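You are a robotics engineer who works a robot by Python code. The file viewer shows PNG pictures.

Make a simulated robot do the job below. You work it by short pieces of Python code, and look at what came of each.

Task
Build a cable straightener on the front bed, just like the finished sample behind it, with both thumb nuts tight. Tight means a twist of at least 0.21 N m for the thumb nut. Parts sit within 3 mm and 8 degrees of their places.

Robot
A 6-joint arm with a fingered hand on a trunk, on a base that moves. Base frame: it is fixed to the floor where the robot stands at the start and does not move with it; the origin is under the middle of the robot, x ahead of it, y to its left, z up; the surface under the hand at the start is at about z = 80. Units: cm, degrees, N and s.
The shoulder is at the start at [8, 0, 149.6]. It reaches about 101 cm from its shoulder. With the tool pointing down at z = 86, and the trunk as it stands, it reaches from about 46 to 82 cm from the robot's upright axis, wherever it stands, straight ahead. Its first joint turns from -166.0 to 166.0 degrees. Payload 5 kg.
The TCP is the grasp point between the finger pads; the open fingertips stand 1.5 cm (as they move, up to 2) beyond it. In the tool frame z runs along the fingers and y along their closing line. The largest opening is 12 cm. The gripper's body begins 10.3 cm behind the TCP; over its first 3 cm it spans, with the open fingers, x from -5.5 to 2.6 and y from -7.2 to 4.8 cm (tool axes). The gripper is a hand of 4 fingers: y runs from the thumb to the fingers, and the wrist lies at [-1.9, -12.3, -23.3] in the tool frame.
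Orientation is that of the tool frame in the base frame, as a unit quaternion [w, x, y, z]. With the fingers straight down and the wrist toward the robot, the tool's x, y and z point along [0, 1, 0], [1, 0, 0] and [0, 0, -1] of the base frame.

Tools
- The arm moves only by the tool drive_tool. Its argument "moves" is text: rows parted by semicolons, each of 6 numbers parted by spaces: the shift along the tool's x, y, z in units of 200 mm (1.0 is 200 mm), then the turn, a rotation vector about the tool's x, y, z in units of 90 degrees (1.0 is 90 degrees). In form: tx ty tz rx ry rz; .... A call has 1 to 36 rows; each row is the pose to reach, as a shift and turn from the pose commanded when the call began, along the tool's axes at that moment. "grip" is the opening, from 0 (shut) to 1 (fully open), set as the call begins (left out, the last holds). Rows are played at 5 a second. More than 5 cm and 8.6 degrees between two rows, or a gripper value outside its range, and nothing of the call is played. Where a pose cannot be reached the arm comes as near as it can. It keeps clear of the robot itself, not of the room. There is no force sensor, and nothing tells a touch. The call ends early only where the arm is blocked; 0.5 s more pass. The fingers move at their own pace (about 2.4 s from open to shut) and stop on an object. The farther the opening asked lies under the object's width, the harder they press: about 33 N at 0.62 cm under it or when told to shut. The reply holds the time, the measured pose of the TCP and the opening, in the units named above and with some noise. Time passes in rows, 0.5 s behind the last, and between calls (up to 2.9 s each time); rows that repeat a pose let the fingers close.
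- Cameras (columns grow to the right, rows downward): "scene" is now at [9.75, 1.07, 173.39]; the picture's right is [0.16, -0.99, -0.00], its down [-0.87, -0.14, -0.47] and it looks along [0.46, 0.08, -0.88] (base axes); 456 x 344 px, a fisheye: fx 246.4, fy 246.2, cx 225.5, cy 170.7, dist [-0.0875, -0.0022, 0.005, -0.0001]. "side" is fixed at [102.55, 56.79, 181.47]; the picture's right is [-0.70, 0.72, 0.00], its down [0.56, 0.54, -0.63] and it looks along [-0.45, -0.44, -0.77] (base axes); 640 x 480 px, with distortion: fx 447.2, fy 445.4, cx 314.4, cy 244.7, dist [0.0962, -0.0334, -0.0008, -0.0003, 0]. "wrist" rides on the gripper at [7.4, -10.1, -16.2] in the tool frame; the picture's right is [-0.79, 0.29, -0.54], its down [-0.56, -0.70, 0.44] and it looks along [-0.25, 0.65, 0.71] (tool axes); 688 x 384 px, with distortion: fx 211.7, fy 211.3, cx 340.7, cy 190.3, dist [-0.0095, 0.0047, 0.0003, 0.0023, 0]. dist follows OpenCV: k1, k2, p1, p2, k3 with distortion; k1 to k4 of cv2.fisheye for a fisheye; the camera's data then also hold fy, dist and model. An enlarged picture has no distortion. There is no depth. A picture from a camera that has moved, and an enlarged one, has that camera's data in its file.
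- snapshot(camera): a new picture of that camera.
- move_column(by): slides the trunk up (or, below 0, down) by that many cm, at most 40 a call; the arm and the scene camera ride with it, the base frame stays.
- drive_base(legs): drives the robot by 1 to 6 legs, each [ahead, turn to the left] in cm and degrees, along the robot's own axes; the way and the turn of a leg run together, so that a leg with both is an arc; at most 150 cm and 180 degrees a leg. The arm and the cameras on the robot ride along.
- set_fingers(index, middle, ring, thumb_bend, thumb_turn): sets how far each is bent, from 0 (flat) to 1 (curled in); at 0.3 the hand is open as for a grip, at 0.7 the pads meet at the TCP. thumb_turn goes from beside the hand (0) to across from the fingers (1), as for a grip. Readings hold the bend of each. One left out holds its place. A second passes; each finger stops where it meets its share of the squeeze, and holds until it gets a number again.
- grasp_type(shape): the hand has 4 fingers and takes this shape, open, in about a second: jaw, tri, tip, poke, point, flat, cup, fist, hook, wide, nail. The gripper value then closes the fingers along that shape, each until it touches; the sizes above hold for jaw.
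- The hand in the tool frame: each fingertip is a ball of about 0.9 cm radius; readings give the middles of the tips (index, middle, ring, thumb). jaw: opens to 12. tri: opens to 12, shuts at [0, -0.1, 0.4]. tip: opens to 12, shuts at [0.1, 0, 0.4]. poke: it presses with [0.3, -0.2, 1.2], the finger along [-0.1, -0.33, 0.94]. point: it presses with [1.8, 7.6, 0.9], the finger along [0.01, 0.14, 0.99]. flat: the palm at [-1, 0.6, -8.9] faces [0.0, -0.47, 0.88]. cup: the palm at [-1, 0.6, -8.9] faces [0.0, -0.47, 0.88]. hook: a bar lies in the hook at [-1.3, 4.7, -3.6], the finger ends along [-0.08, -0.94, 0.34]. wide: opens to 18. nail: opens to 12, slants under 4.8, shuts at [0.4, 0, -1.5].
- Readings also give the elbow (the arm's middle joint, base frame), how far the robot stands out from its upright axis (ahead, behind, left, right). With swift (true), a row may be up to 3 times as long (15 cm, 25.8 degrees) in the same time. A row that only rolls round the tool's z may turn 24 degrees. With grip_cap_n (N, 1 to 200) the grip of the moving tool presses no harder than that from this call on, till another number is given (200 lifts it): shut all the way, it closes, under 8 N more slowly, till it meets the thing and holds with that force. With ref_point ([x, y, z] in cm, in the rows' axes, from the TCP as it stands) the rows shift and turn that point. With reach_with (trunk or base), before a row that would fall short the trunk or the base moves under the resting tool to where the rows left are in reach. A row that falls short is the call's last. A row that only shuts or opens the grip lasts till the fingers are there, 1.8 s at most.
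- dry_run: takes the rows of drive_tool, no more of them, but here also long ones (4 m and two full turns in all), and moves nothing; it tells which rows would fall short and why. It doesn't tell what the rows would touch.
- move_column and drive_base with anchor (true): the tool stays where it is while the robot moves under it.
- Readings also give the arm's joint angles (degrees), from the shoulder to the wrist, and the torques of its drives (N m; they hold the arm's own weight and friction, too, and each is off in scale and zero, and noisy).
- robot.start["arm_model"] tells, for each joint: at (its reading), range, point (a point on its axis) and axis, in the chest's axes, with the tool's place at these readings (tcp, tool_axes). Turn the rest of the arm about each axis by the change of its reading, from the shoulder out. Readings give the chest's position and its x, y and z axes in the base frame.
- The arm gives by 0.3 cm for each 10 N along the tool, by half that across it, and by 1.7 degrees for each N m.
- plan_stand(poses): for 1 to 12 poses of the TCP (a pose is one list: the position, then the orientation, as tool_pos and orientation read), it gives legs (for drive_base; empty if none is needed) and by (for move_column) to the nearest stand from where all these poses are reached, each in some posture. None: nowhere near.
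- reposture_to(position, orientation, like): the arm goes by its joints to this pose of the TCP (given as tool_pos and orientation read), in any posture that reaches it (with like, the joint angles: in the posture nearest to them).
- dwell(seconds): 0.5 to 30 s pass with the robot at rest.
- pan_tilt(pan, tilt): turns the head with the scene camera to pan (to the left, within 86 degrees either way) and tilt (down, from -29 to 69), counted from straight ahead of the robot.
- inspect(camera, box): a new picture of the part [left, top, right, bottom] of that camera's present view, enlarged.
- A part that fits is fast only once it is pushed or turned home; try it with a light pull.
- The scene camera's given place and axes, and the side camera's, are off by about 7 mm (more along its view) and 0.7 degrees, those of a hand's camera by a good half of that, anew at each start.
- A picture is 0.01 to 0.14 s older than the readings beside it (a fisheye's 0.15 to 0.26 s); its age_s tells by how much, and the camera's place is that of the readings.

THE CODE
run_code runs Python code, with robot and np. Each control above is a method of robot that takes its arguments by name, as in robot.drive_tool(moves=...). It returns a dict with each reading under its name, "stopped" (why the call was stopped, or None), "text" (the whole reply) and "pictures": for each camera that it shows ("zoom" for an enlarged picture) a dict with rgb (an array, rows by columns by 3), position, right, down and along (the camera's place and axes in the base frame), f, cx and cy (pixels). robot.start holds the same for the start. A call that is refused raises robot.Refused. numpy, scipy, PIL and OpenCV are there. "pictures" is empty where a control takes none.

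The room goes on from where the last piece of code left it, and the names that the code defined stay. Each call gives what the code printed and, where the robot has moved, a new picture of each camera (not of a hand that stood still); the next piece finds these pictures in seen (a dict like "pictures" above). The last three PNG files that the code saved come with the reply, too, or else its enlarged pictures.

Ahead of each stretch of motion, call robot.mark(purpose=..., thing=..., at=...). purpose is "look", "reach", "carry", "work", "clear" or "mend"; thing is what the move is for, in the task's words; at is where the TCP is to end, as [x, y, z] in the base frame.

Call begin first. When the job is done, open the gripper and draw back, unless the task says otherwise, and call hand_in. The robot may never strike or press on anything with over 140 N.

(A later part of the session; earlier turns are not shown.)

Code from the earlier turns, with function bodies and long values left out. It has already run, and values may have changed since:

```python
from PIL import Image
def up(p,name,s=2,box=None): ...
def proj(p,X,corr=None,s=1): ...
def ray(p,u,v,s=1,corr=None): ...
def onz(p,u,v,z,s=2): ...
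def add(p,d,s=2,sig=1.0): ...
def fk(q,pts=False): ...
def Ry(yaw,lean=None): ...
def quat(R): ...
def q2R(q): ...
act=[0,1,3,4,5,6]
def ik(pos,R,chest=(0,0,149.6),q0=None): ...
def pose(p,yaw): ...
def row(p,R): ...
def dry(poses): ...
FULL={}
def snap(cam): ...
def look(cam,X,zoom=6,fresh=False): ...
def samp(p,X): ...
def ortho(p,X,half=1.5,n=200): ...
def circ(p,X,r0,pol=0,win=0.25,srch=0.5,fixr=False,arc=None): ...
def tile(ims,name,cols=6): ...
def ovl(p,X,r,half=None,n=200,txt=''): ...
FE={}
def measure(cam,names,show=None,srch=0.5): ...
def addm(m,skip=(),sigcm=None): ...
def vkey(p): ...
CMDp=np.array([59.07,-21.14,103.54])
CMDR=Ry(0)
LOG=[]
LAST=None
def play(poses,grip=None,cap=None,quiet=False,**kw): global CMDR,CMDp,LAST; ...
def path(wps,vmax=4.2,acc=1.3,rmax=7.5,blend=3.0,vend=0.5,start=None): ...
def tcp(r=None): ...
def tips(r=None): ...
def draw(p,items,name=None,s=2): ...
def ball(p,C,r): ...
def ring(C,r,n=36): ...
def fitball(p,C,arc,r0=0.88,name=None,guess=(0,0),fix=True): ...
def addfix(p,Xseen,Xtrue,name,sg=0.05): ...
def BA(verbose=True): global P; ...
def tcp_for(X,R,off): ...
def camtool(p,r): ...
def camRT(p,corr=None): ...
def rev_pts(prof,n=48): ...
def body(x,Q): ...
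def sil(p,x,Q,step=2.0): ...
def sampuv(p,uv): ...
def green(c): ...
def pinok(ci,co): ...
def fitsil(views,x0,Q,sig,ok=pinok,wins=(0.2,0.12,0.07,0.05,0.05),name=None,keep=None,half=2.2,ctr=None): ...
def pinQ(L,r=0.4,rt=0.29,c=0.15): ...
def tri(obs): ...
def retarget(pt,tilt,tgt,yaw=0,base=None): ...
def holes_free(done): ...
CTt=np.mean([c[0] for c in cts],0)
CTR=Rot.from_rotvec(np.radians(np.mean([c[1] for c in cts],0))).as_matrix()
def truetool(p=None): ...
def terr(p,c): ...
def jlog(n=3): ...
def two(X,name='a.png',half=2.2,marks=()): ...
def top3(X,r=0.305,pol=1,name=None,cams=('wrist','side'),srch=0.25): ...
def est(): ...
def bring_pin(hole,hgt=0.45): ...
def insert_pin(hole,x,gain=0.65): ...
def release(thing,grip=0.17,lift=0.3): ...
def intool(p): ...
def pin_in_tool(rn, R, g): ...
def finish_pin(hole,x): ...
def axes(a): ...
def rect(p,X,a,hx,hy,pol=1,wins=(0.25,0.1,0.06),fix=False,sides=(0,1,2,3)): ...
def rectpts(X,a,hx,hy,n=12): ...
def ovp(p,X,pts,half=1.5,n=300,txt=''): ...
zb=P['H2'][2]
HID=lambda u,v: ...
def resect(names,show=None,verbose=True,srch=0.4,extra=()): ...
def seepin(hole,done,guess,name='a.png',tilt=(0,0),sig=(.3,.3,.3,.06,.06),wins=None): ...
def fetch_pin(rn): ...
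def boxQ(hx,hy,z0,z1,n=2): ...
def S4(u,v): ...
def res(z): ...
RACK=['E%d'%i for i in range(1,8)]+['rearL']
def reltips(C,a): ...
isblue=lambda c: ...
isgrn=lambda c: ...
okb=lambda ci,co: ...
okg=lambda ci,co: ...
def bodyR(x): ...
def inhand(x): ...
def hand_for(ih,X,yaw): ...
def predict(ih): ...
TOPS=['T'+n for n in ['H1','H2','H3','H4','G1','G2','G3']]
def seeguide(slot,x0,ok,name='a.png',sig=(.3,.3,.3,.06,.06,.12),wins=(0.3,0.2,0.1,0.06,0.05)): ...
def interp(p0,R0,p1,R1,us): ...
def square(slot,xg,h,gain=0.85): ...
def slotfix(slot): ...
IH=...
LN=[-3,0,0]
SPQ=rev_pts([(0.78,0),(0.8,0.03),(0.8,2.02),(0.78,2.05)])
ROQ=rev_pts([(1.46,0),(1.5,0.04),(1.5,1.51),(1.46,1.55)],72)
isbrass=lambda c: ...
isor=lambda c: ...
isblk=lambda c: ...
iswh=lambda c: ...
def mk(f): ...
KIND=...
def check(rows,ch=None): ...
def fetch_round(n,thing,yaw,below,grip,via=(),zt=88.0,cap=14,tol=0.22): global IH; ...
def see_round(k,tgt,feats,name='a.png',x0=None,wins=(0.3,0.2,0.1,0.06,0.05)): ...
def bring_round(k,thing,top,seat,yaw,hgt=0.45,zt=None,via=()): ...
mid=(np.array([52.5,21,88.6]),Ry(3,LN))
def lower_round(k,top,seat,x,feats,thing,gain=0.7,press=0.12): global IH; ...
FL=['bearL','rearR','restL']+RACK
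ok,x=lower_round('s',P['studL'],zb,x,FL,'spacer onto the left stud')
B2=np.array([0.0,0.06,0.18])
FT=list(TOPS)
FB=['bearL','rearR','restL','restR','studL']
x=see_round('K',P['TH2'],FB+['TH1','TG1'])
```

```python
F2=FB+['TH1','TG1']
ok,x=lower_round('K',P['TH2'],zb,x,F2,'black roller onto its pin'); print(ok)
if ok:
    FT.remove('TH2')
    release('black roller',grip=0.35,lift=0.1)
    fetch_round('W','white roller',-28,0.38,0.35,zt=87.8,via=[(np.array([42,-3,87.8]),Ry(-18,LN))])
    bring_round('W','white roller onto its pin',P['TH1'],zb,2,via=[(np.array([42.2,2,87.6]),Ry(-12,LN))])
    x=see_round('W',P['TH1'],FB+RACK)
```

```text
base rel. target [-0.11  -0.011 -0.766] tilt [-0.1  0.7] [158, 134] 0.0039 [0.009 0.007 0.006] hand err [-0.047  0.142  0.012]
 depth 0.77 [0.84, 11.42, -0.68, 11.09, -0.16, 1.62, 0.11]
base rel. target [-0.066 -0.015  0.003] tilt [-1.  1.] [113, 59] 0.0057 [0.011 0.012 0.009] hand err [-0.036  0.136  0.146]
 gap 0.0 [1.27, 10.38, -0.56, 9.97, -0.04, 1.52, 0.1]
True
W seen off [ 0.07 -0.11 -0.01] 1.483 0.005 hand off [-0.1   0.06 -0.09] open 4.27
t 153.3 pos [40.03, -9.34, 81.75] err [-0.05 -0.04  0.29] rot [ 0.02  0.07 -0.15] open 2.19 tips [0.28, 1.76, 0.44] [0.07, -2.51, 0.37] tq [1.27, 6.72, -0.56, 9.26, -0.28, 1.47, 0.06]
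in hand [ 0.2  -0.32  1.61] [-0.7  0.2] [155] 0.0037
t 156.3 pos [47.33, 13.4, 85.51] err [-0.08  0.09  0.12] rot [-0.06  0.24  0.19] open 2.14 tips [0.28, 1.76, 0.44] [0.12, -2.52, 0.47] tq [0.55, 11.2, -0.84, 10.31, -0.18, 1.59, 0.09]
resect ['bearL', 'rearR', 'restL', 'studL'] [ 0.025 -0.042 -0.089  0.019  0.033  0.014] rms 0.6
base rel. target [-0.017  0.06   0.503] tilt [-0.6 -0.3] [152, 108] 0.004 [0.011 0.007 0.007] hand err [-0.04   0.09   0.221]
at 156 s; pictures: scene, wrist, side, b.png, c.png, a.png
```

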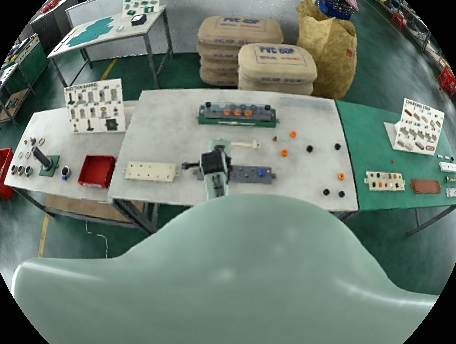

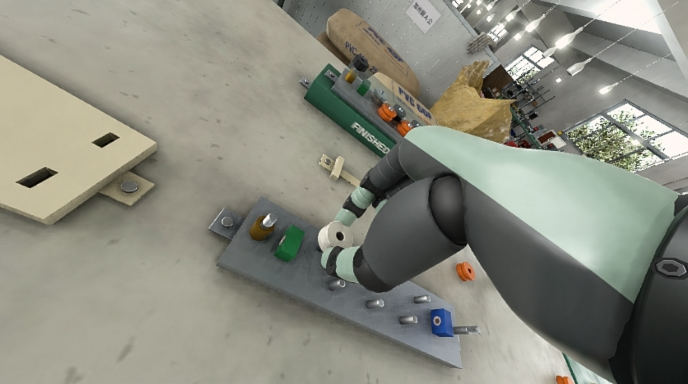

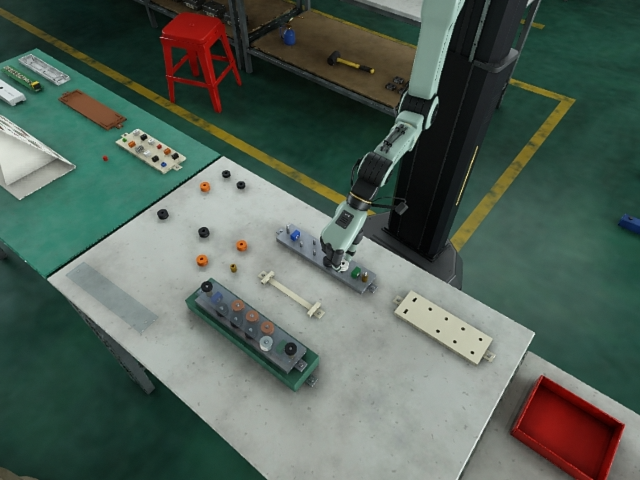

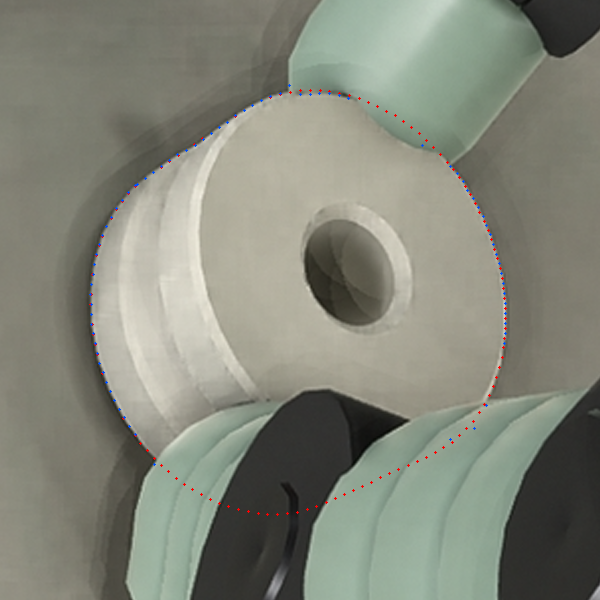

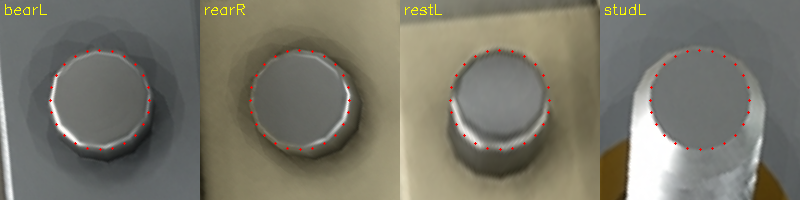

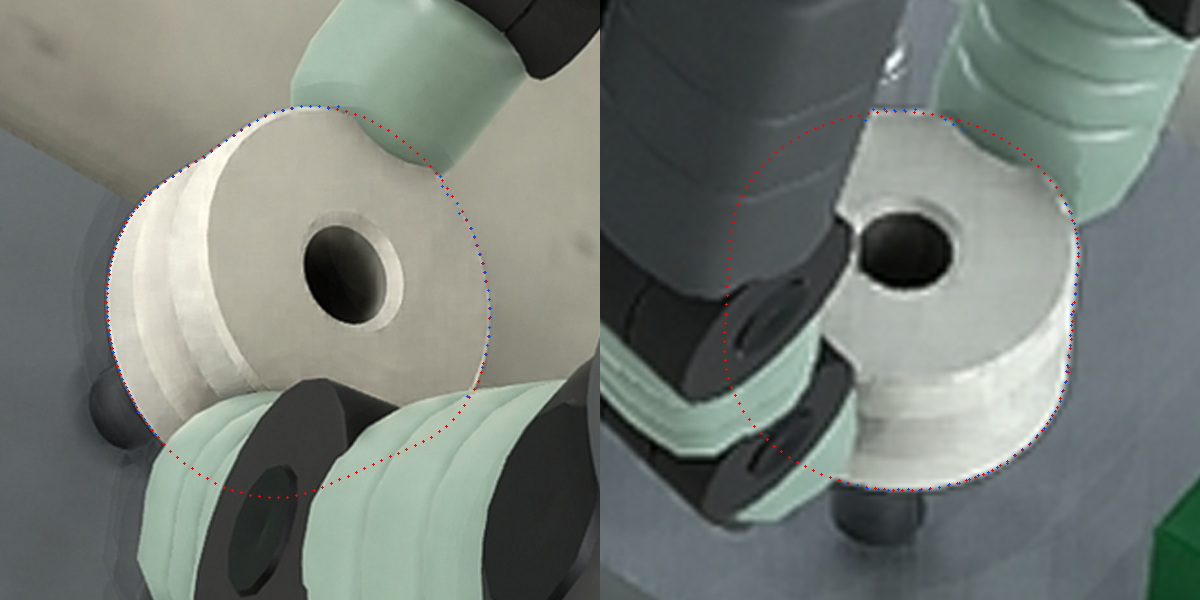

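```python
ok,x=lower_round('W',P['TH1'],zb,x,FB+RACK,'white roller onto its pin'); print(ok)
for nm,yw in [('K2',-15),('K3',-27),('O1',-12),('O3',-25),('spR',-8),('TH4',0),('TG1',5),('TG3',5),('studR',0)]:
    q,e,el=ik([*P[nm][:2],81.6 if nm[0] in 'KO' else 83],Ry(yw,LN),[-9.31,-0.11,132.6]); print(nm,np.round(q),round(e,2),np.round(el))
if ok:
    FT.remove('TH1')
    release('white roller',grip=0.35,lift=0.1)
    play(path([(np.array([CMDp[0],CMDp[1],86.5]),CMDR),(np.array([CMDp[0]+2.5,CMDp[1]-4,89]),CMDR)],blend=2.5,vend=0.5))
    robot.mark(purpose='reach',thing='black roller (trunk lower for the far rollers)',at=P['K2'].round(2).tolist())
    r=robot.move_column(by=-12,anchor=True); LAST=r; FULL.clear(); print(r['text']); print(CMDp)
    resect(FB+FT); print(truetool()[0]-CMDp)
```

```text
base rel. target [-0.094 -0.07  -0.627] tilt [-1.7 -0.4] [127, 105] 0.006 [0.011 0.007 0.008] hand err [-0.151 -0.092  0.223]
 depth 0.63 [0.51, 11.39, -1.25, 10.76, -0.21, 1.58, 0.15]
base rel. target [-0.083 -0.036  0.094] tilt [-0.7 -0.8] [69, 79] 0.0046 [0.016 0.011 0.008] hand err [-0.122  0.001  0.395]
 gap 0.09 [1.37, 10.9, -0.96, 9.5, -0.07, 1.38, 0.11]
True
K2 [ 25.  29.   0.  76.   7. -66. -10.] 0.0 [ 20. -10.  99.]
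K3 [ 32.  48.   0.  42.   4. -50.  -7.] 0.0 [ 26. -18. 108.]
O1 [ 16.  35.   0.  66.   3. -61.  -4.] 0.0 [ 24.  -7. 102.]
O3 [ 42.  25.   0.  83.  12. -70. -18.] 0.0 [ 14. -14.  97.]
spR [ 10.  26.   0.  83.   1. -70.  -2.] 0.0 [20. -4. 98.]
TH4 [  4.   2.   0. 118.   3. -80.  -4.] 0.0 [ 4. -0. 92.]
TG1 [-14.  -2.   0. 123.  -6. -81.   8.] 0.0 [ 1.  0. 92.]
TG3 [  3.  -2.   0. 123.   5. -81.  -7.] 0.0 [ 1. -0. 92.]
studR [ 14.   2.   0. 118.   9. -81. -12.] 0.0 [ 4. -1. 92.]
t 160.9 pos [49.88, 9.42, 89.16] err [-0.04  0.16  0.16] rot [-0.06  0.08  0.27] open 4.27 tips [0.01, 3.0, 0.46] [0.0, -3.13, 0.28] tq [1.66, 11.85, -1.39, 11.26, 0.01, 1.53, 0.1]
time_s: 163.3
tool_pos: [49.88, 9.34, 89.21]
orientation: [0.018, 0.693, 0.721, 0.018]
opening: 4.27
shape: tip
bend: [0.55, 0.93, 0.95, 0.55, 1.0]
fingertips: [[0.01, 3.0, 0.46], [-1.07, -0.46, -5.48], [-3.3, -0.79, -6.62], [0.0, -3.13, 0.28]]
joint angles: [-10.4, 8.5, 0.0, 121.6, -5.3, -90.5, 6.3]
joint torques: [0.53, 14.67, -1.48, 9.05, 0.13, 1.69, 0.07]
elbow: [8.25, 1.83, 93.06]
trunk travel left (down, up): [-60.5, 23.5]
robot x, y, heading: [-9.18, 0.19, -0.1]
stands out: [64.8, 29.6, 33.8, 33.8]
chest position: [-9.01, -0.17, 132.61]
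chest axes: [[1.0, 0.0, -0.0001], [0.0, 1.0, 0.0], [0.0001, 0.0, 1.0]]
head pan, tilt: [9.2, 61.9]
[49.92264803  9.26443431 89.        ]
resect ['bearL', 'rearR', 'restL', 'TH4', 'TG3'] [-0.023  0.136 -0.071 -0.031  0.018  0.053] rms 0.61
[-0.07171019  0.0934659   0.14967618]
at 163 s; pictures: scene, wrist, side, b.png, a.png
```

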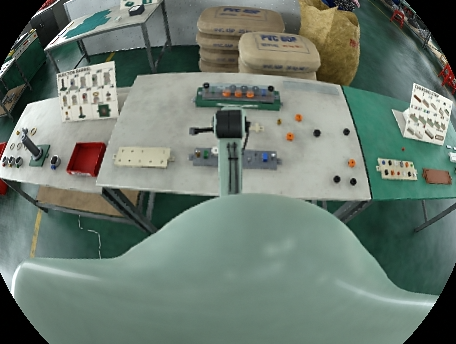

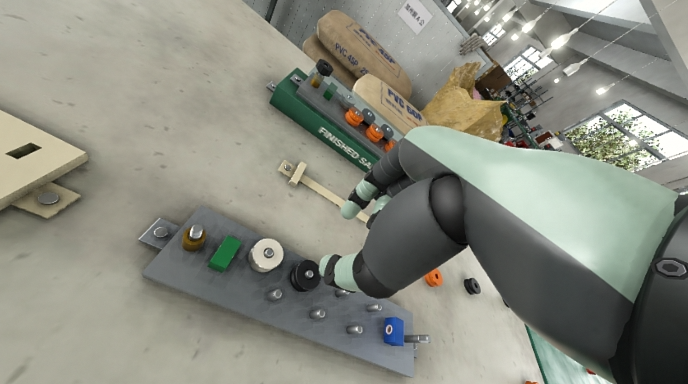

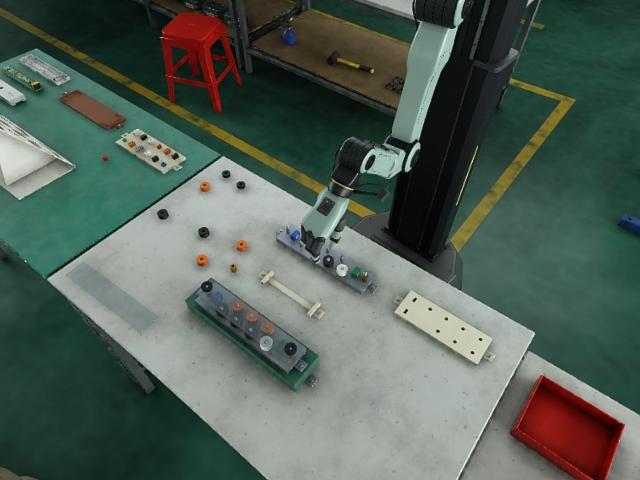

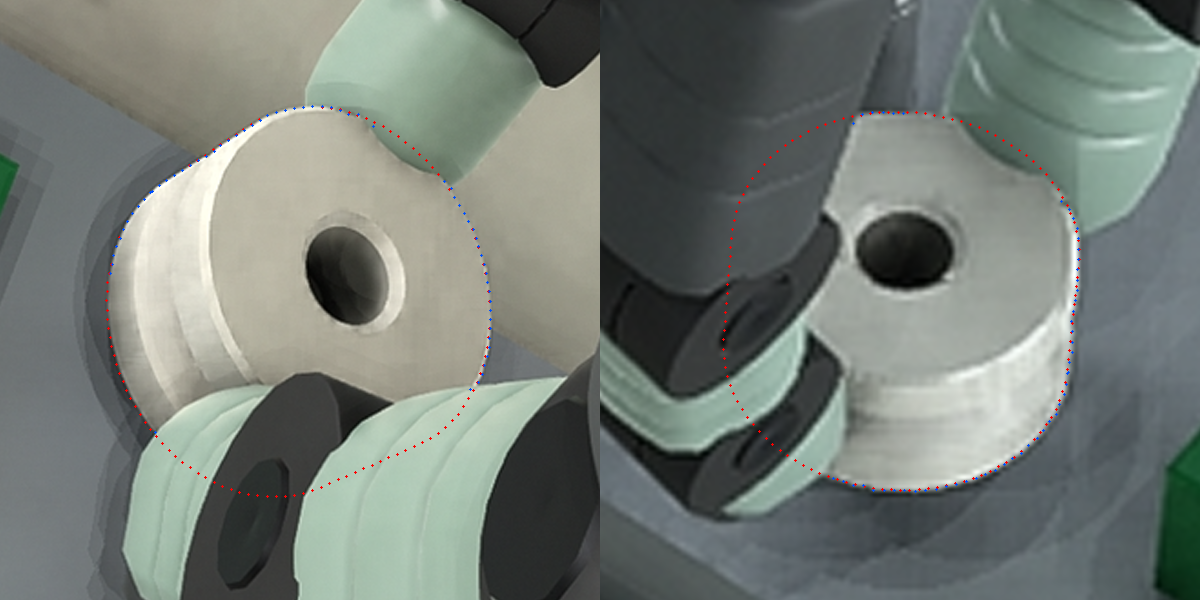

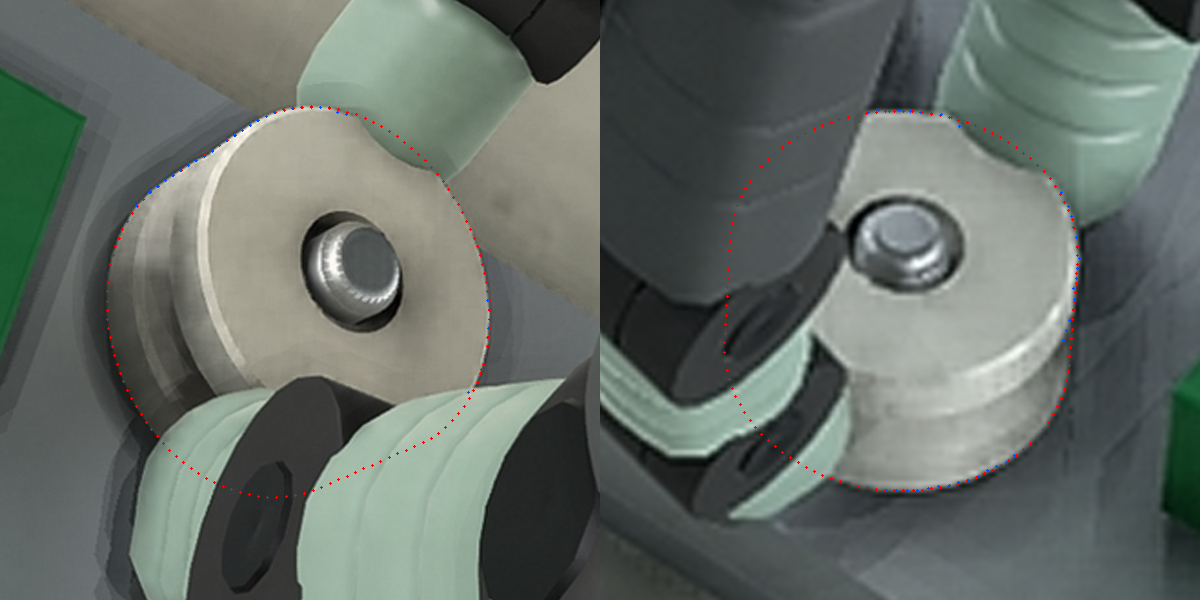

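```python
def ready(k,top,x,feats,lim=0.24):
    global IH
    d=x[:3]-top
    if np.hypot(*d[:2])>lim or np.hypot(*x[3:5])>np.radians(3):
        IH=inhand(np.r_[x,0]); p1,R1=retarget(x[:3],x[3:5]*0.8,top+[d[0]*0.25,d[1]*0.25,0.25])
        play(interp(CMDp.copy(),CMDR,p1,R1,[0.5,1,1]),quiet=True); x=see_round(k,top,feats)
    return x
def do_round(n,thing,pin,yaw0,yaw1,via0,via1,top=None,zt=87.8,below=0.38,grip=0.35,ztb=None):
    k=n[0]; top=P[pin] if top is None else top
    fetch_round(n,thing,yaw0,below,grip,zt=max(zt,CMDp[2]),via=via0)
    bring_round(k,thing+' to its place',top,zb,yaw1,via=via1,zt=ztb)
    F=FB+[f for f in FT if f!=pin]; x=see_round(k,top,F); x=ready(k,top,x,F)
    ok,x=lower_round(k,top,zb,x,F,thing+' to its place'); print(ok)
    if not ok: raise RuntimeError('not seated')
    if pin in FT: FT.remove(pin)
do_round('K2','black roller','TH3',-12,0,[(np.array([56,-6,88.5]),Ry(-5,LN))],[(np.array([55,-7,87.6]),Ry(-5,LN))])
```

```text
K2 seen off [0.04 0.09 0.  ] 1.482 0.001 hand off [-0.08 -0.14 -0.07] open 4.26
t 168.4 pos [63.83, -25.64, 81.68] err [-0.2   0.06  0.22] rot [-0.08  0.16  0.14] open 2.15 tips [0.18, 1.74, 0.55] [0.01, -2.56, 0.3] tq [0.95, 21.27, -0.49, 9.71, 0.51, 1.64, 0.03]
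in hand [ 0.07 -0.27  1.76] [-0.4  0.1] [125] 0.0046
t 171.7 pos [48.24, 4.22, 85.55] err [-0.03  0.34  0.01] rot [ 0.    0.08 -0.08] open 2.36 tips [0.18, 1.74, 0.55] [0.14, -2.68, 0.39] tq [0.79, 13.39, -1.2, 10.17, 0.12, 1.54, 0.22]
resect ['bearL', 'restL', 'studL', 'TG2'] [ 0.043  0.176 -0.025  0.039  0.015 -0.056] rms 0.9
base rel. target [-0.201  0.413  0.5  ] tilt [-0.3 -1.3] [143, 143] 0.0091 [0.008 0.009 0.007] hand err [-0.089  0.293  0.007]
resect ['bearL', 'restL', 'TG2'] [ 0.013  0.1    0.018  0.012  0.008 -0.026] rms 0.52
base rel. target [0.034 0.088 0.303] tilt [-0.7 -0.2] [144, 131] 0.0062 [0.008 0.009 0.007] hand err [-0.016  0.267  0.066]
base rel. target [-0.051 -0.108 -0.565] tilt [-0.4  0.3] [153, 132] 0.0059 [0.008 0.008 0.006] hand err [-0.092  0.188  0.116]
 depth 0.56 [0.59, 12.32, -0.59, 10.39, 0.16, 1.75, 0.16]
base rel. target [-0.051 -0.066  0.16 ] tilt [-2.  0.] [109, 79] 0.0165 [0.015 0.014 0.012] hand err [-0.106  0.21   0.384]
 gap 0.16 [0.96, 11.43, -0.86, 8.2, -0.05, 1.2, 0.03]
True
at 175 s; pictures: scene, wrist, side, c.png, b.png, a.png
```

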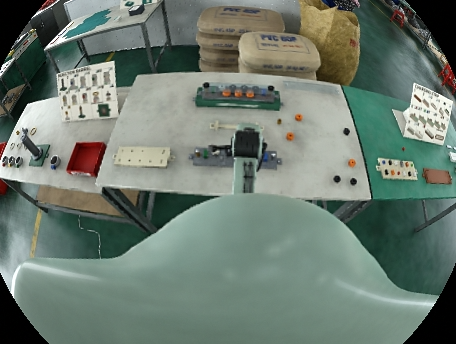

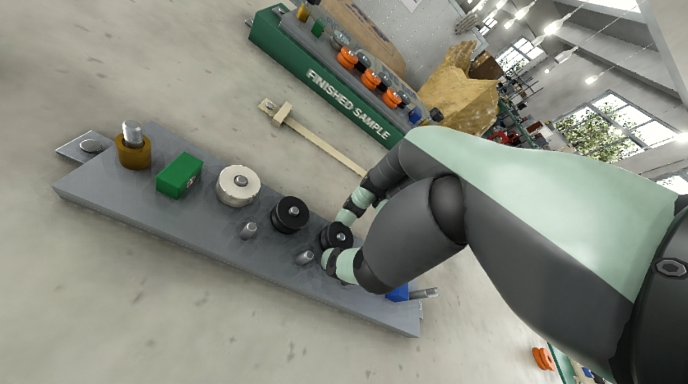

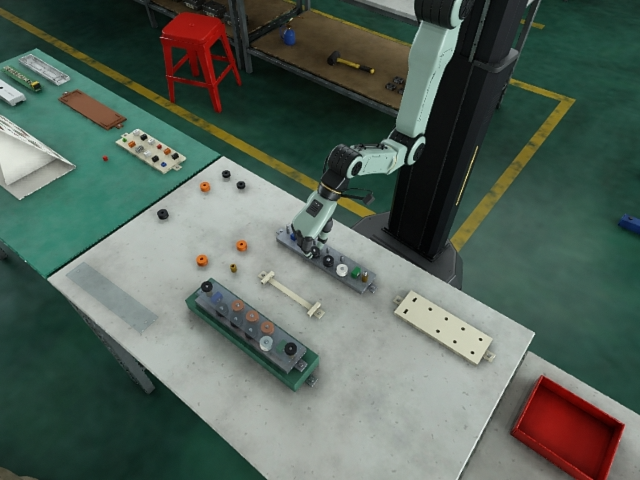

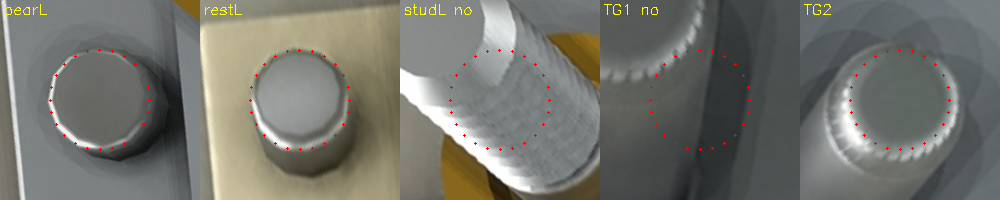

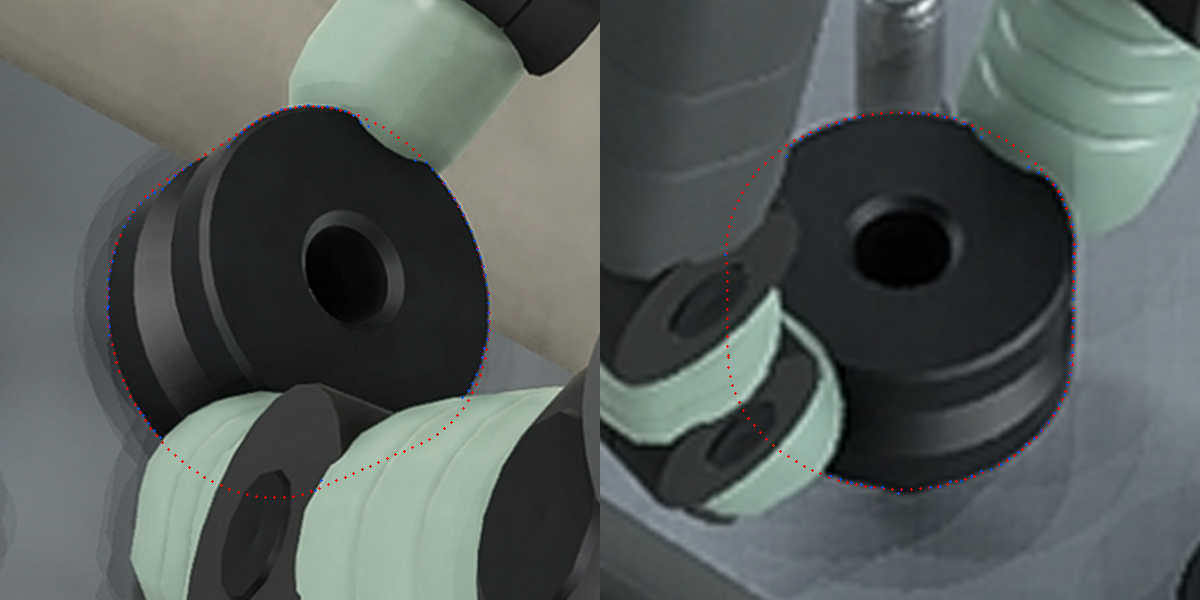

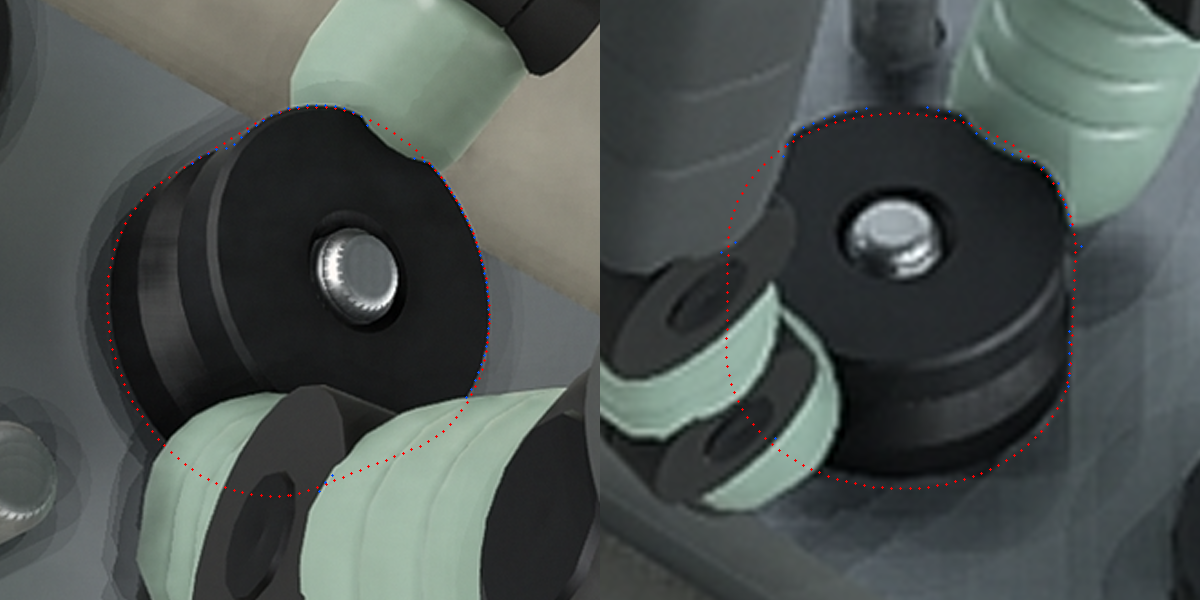

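```python
B2=np.array([-0.08,0.14,0.12])
release('black roller',grip=0.35,lift=0.2)
fetch_round('K3','black roller',-25,0.38,0.35,zt=87.8,via=[(np.array([55,-7,88.3]),Ry(-8,LN))])
def rollcheck(pins,name):
    snap('side'); ims=[]
    for n in pins:
        X=P[n]+[0,0,1.55]; p=look('side',X); Y,r,e=circ(p,X,1.48,0,srch=0.15); Y2,r2,e2=circ(p,P[n]+[0,0,1.85],0.265,0,srch=0.1); print(n,'roller top off',np.round(Y-X,2)[:2],round(r,2),'pin top off',np.round(Y2-P[n],2)[:2]); ims.append(ovl(p,X,1.48,half=2.4,n=300,txt=n))
    tile(ims,name,4)
rollcheck(['H1','H2','H3'],'e.png')
```

```text
K3 seen off [-0.09 -0.05 -0.  ] 1.485 0.001 hand off [ 0.01  0.04 -0.04] open 4.31
t 181.9 pos [68.03, -40.18, 81.69] err [-0.06  0.19  0.17] rot [ 0.2   0.14 -0.06] open 2.16 tips [0.25, 1.63, 0.52] [0.05, -2.52, 0.31] tq [0.51, 27.77, -0.91, 9.74, 0.33, 1.47, 0.11]
in hand [-0.03 -0.24  1.66] [-0.3  0.2] [138] 0.004
H1 roller top off [ 0.07 -0.01] 1.49 pin top off [ 0.07 -0.01]
H2 roller top off [-0.06  0.01] 1.49 pin top off [-0.06  0.  ]
H3 roller top off [-0.03 -0.04] 1.49 pin top off [-0.03 -0.05]
at 182 s; pictures: scene, wrist, side, d.png, b.png, e.png
```

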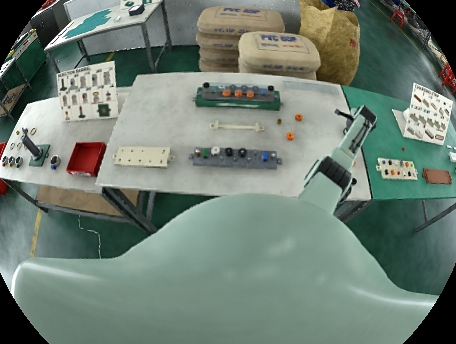

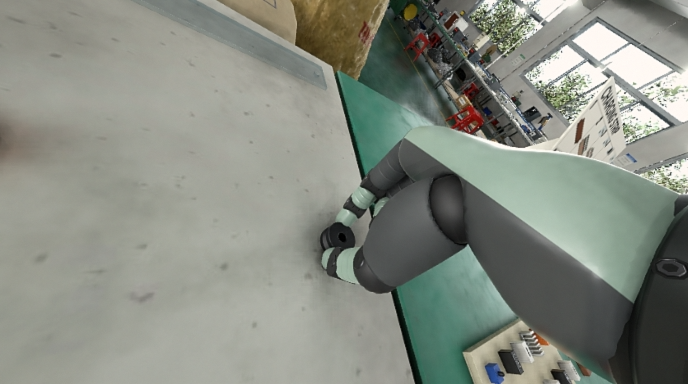

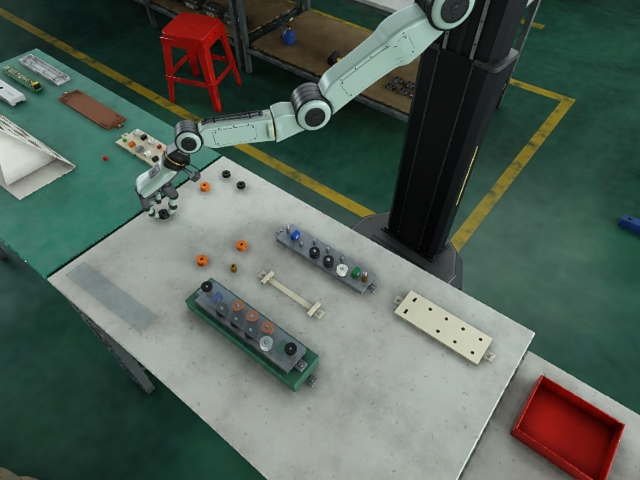

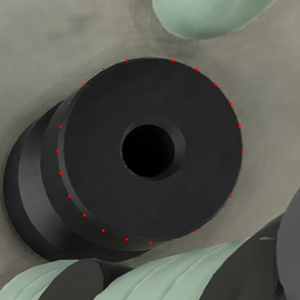

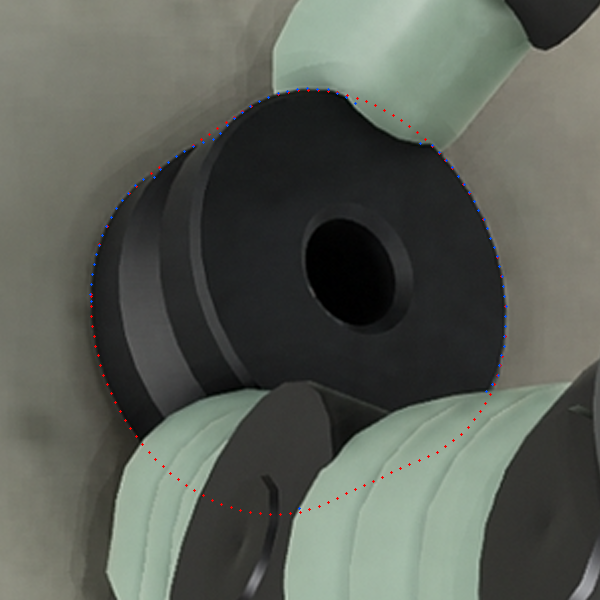

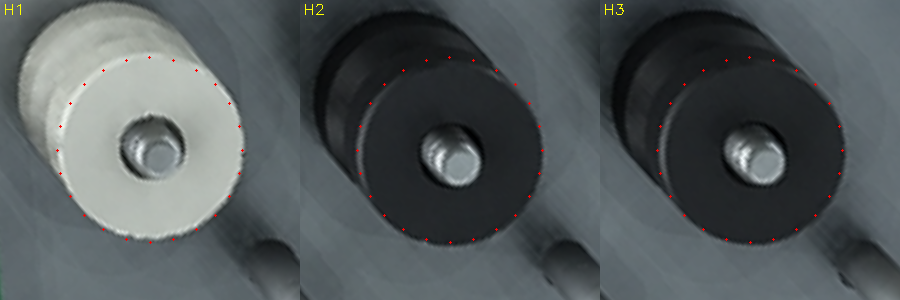

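```python
print(P['covL'],P['covR'])
wCR=look('wrist',P['covR'],6); up(wCR,'a.png')
sCR=look('side',P['covR'],6); up(sCR,'b.png')
sCL=look('side',P['covL'],6); up(sCL,'c.png')
```

```text
[ 91.71969608 -12.45775379  80.71023378] [ 95.15053822 -38.70880039  80.71023407]
at 182 s; pictures: a.png, b.png, c.png
```

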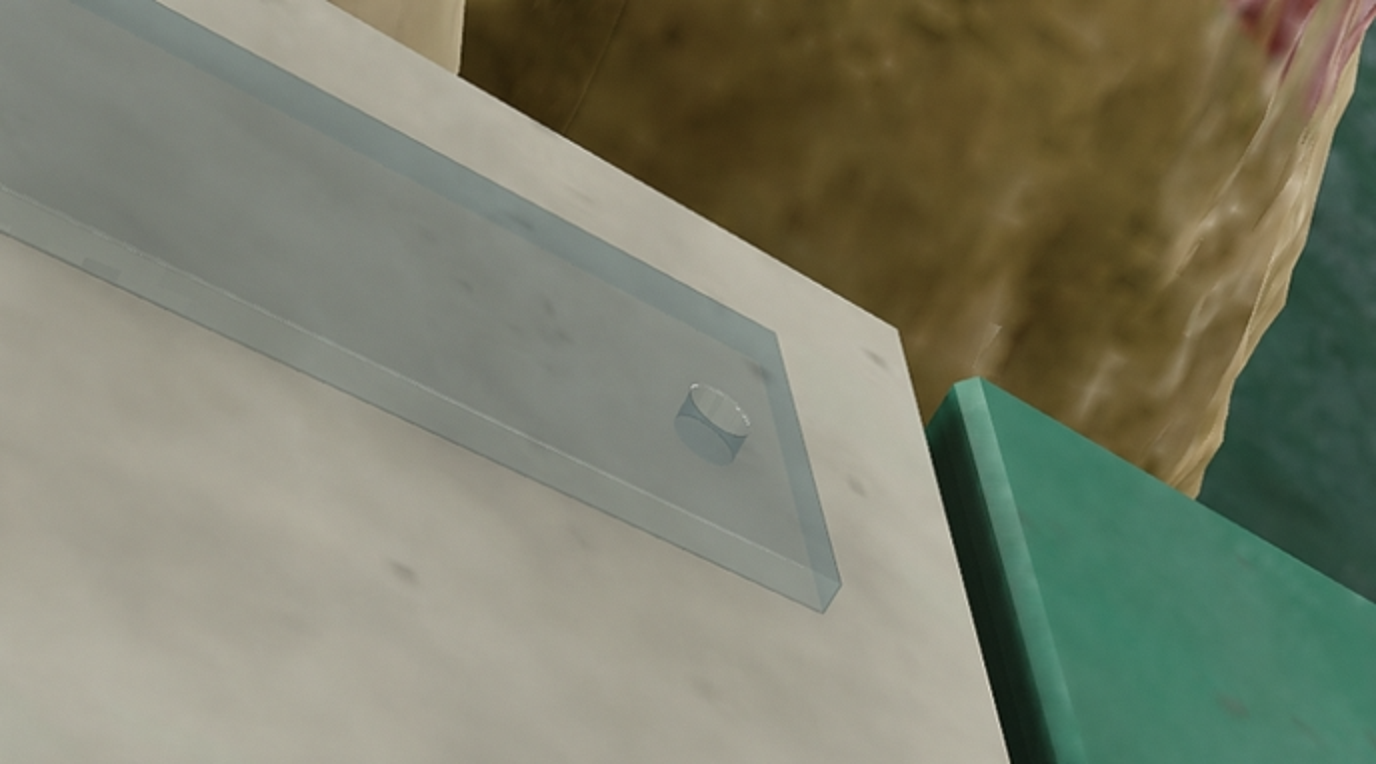

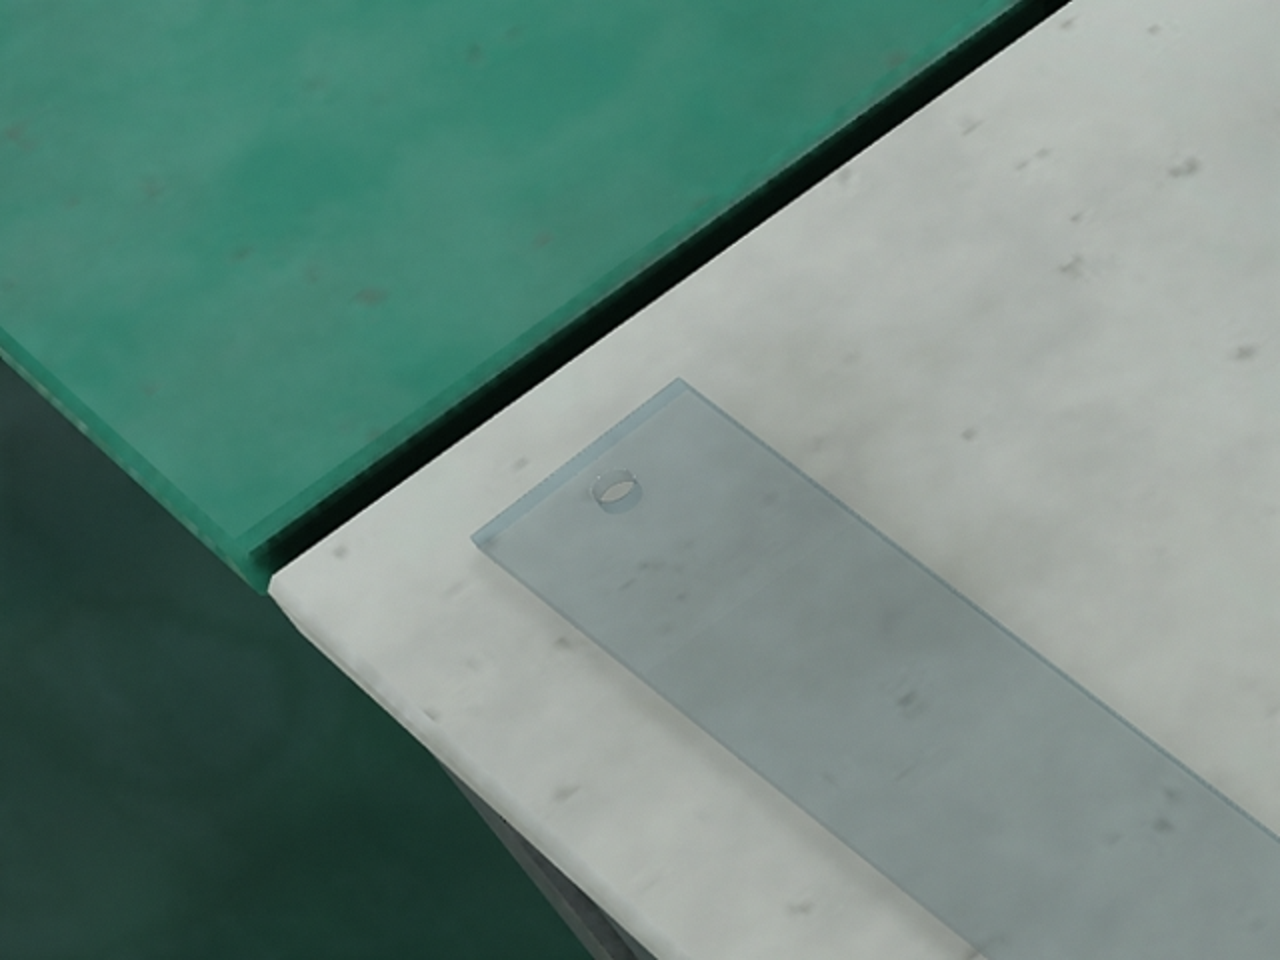

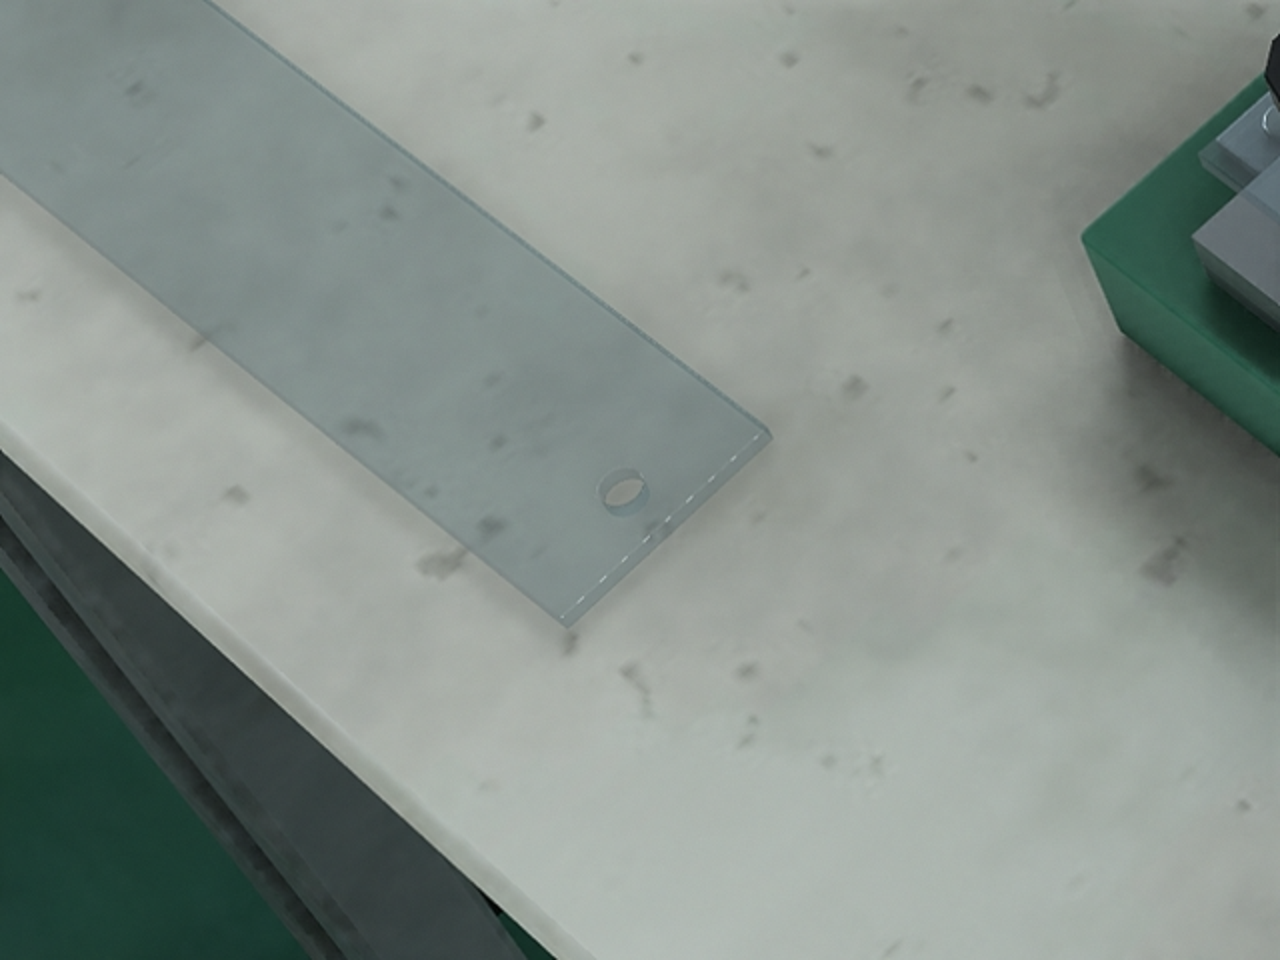

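```python
def put_round(k,thing,pin,yaw1,via1,ztb=None,press=0.1):
    top=P[pin]
    bring_round(k,thing+' to its place',top,zb,yaw1,via=via1,zt=ztb)
    F=FB+[f for f in FT if f!=pin]; x=see_round(k,top,F); x=ready(k,top,x,F)
    ok,x=lower_round(k,top,zb,x,F,thing+' to its place',press=press); print(ok)
    if not ok: raise RuntimeError('not seated')
    if pin in FT: FT.remove(pin)
for n in ['H1','H2','H3']:
    X=P[n]+[0,0,1.55]; Y,r,e=circ(look('side',X),X,1.48,0,srch=0.15)
put_round('K','black roller','TH4',0,[(np.array([56,-10,88.0]),Ry(-7,LN))])
release('black roller',grip=0.33,lift=0.2)
fetch_round('spR','right spacer',-8,0.6,0.24,zt=88.3,via=[(np.array([56,-4,88.3]),Ry(-4,LN))])
rollcheck(['H1','H2','H3','H4'],'e.png')
```

```text
t 186.4 pos [48.85, -0.8, 85.38] err [ 0.07  0.06 -0.12] rot [-0.16  0.08 -0.  ] open 2.08 tips [0.15, 1.67, 0.48] [0.05, -2.52, 0.31] tq [1.16, 12.65, -0.4, 10.78, 0.3, 1.51, 0.13]
resect ['bearL', 'restL', 'TG3'] [-0.079  0.037 -0.073  0.051  0.014  0.014] rms 1.12
base rel. target [ 0.053 -0.019  0.228] tilt [0.4 0.5] [137, 140] 0.0092 [0.008 0.01  0.008] hand err [ 0.028  0.121 -0.149]
base rel. target [-0.037 -0.015 -0.406] tilt [0.1 0.4] [139, 145] 0.0053 [0.008 0.008 0.007] hand err [-0.05   0.115  0.073]
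 depth 0.41 [0.8, 11.88, -0.97, 10.36, 0.19, 1.63, 0.08]
base rel. target [-0.115  0.011  0.079] tilt [1.  1.8] [101, 74] 0.0093 [0.01  0.013 0.01 ] hand err [-0.101  0.165  0.101]
 gap 0.08 [1.97, 12.36, -1.49, 10.26, 0.25, 1.46, 0.09]
True
spR seen off [ 0.08 -0.22 -0.01] 0.783 0.0 hand off [-0.04  0.18 -0.07] open 2.81
t 193.5 pos [66.63, -9.26, 82.0] err [0.05 0.11 0.2 ] rot [-0.04 -0.    0.05] open 1.03 tips [0.13, 1.25, 0.55] [-0.02, -1.73, 0.25] tq [1.09, 22.27, -1.08, 10.93, 0.33, 1.63, 0.12]
in hand [ 0.01 -0.18  1.95] [-0.  -0.2] [99] 0.0038
H1 roller top off [ 0.07 -0.01] 1.5 pin top off [-0.   -0.01]
H2 roller top off [-0.06  0.01] 1.49 pin top off [-0.07 -0.02]
H3 roller top off [-0.04 -0.04] 1.49 pin top off [-0.03 -0.04]
H4 roller top off [-0.05  0.01] 1.5 pin top off [-0.01  0.01]
at 193 s; pictures: scene, wrist, side, d.png, b.png, e.png
```

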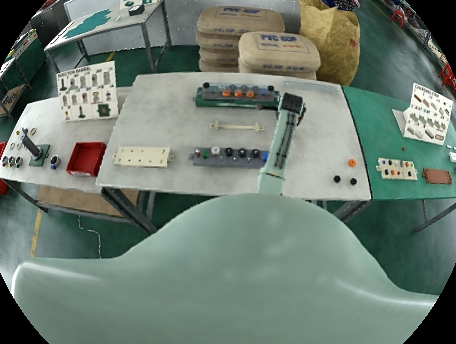

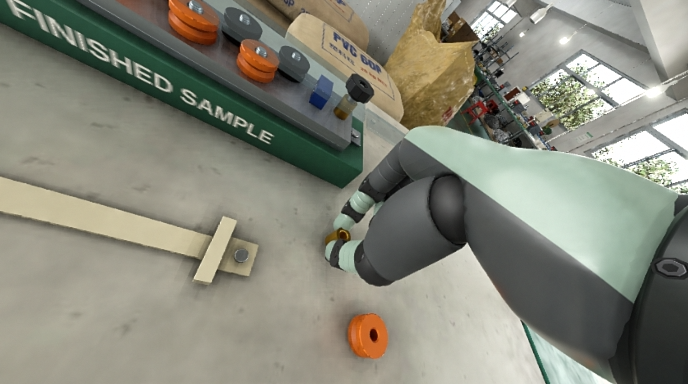

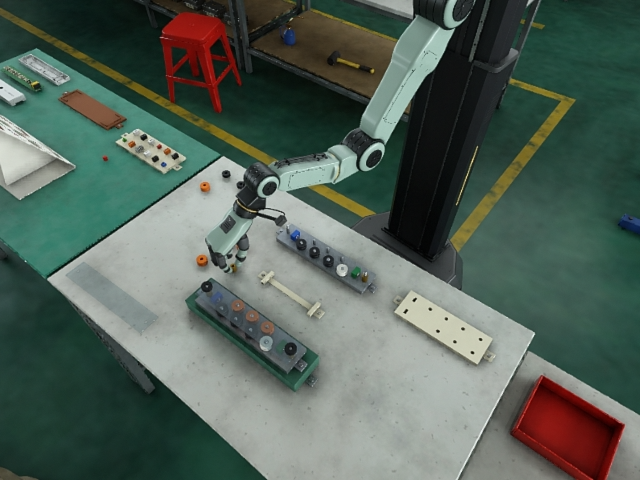

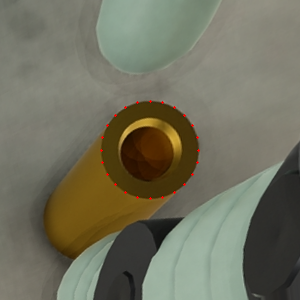

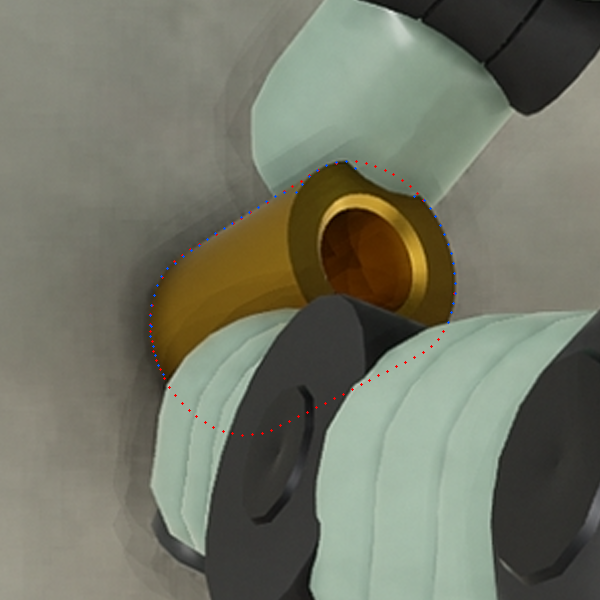

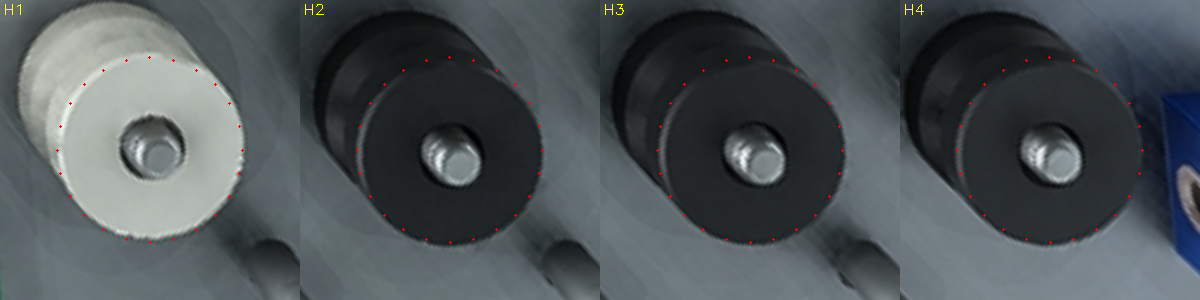

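```python
resect(['restR','searR']); wNut=look('wrist',P['sstudR']-[0,0,1],6); up(wNut,'e.png')
B2=np.array([-0.04,0.12,0.08])
put_round('s','right spacer','studR',3,[(np.array([56,-8,89.0]),Ry(-2,LN))],ztb=89.4)
up(wNut,'e.png')
```

```text
resect ['restR'] [-0.107  0.079 -0.07  -0.011 -0.014 -0.001] rms 0.34
t 196.4 pos [47.87, -7.26, 87.66] err [ 0.09 -0.07  0.04] rot [0.33 0.01 0.01] open 0.96 tips [0.13, 1.25, 0.55] [0.04, -1.69, 0.3] tq [1.33, 13.48, -1.15, 9.46, 0.57, 1.52, 0.0]
resect ['restL', 'restR', 'TG1'] [-0.03  -0.01  -0.066 -0.003 -0.006  0.001] rms 0.2
base rel. target [-0.025 -0.016  0.399] tilt [ 1.9 -0.6] [93, 87] 0.0114 [0.012 0.008 0.011] hand err [-0.02   0.029  0.068]
base rel. target [ 0.037  0.025 -0.55 ] tilt [3.  0.8] [93, 88] 0.0104 [0.013 0.008 0.009] hand err [0.051 0.104 0.069]
 depth 0.55 [0.69, 12.97, -0.96, 9.61, 0.59, 1.61, 0.13]
base rel. target [-0.106 -0.066  0.037] tilt [1.6 0.2] [74, 58] 0.0086 [0.011 0.008 0.016] hand err [-0.21   0.043  0.315]
 gap 0.04 [0.46, 12.07, -1.01, 10.09, 0.4, 1.3, 0.08]
True
at 199 s; pictures: scene, wrist, side, b.png, a.png, e.png
```

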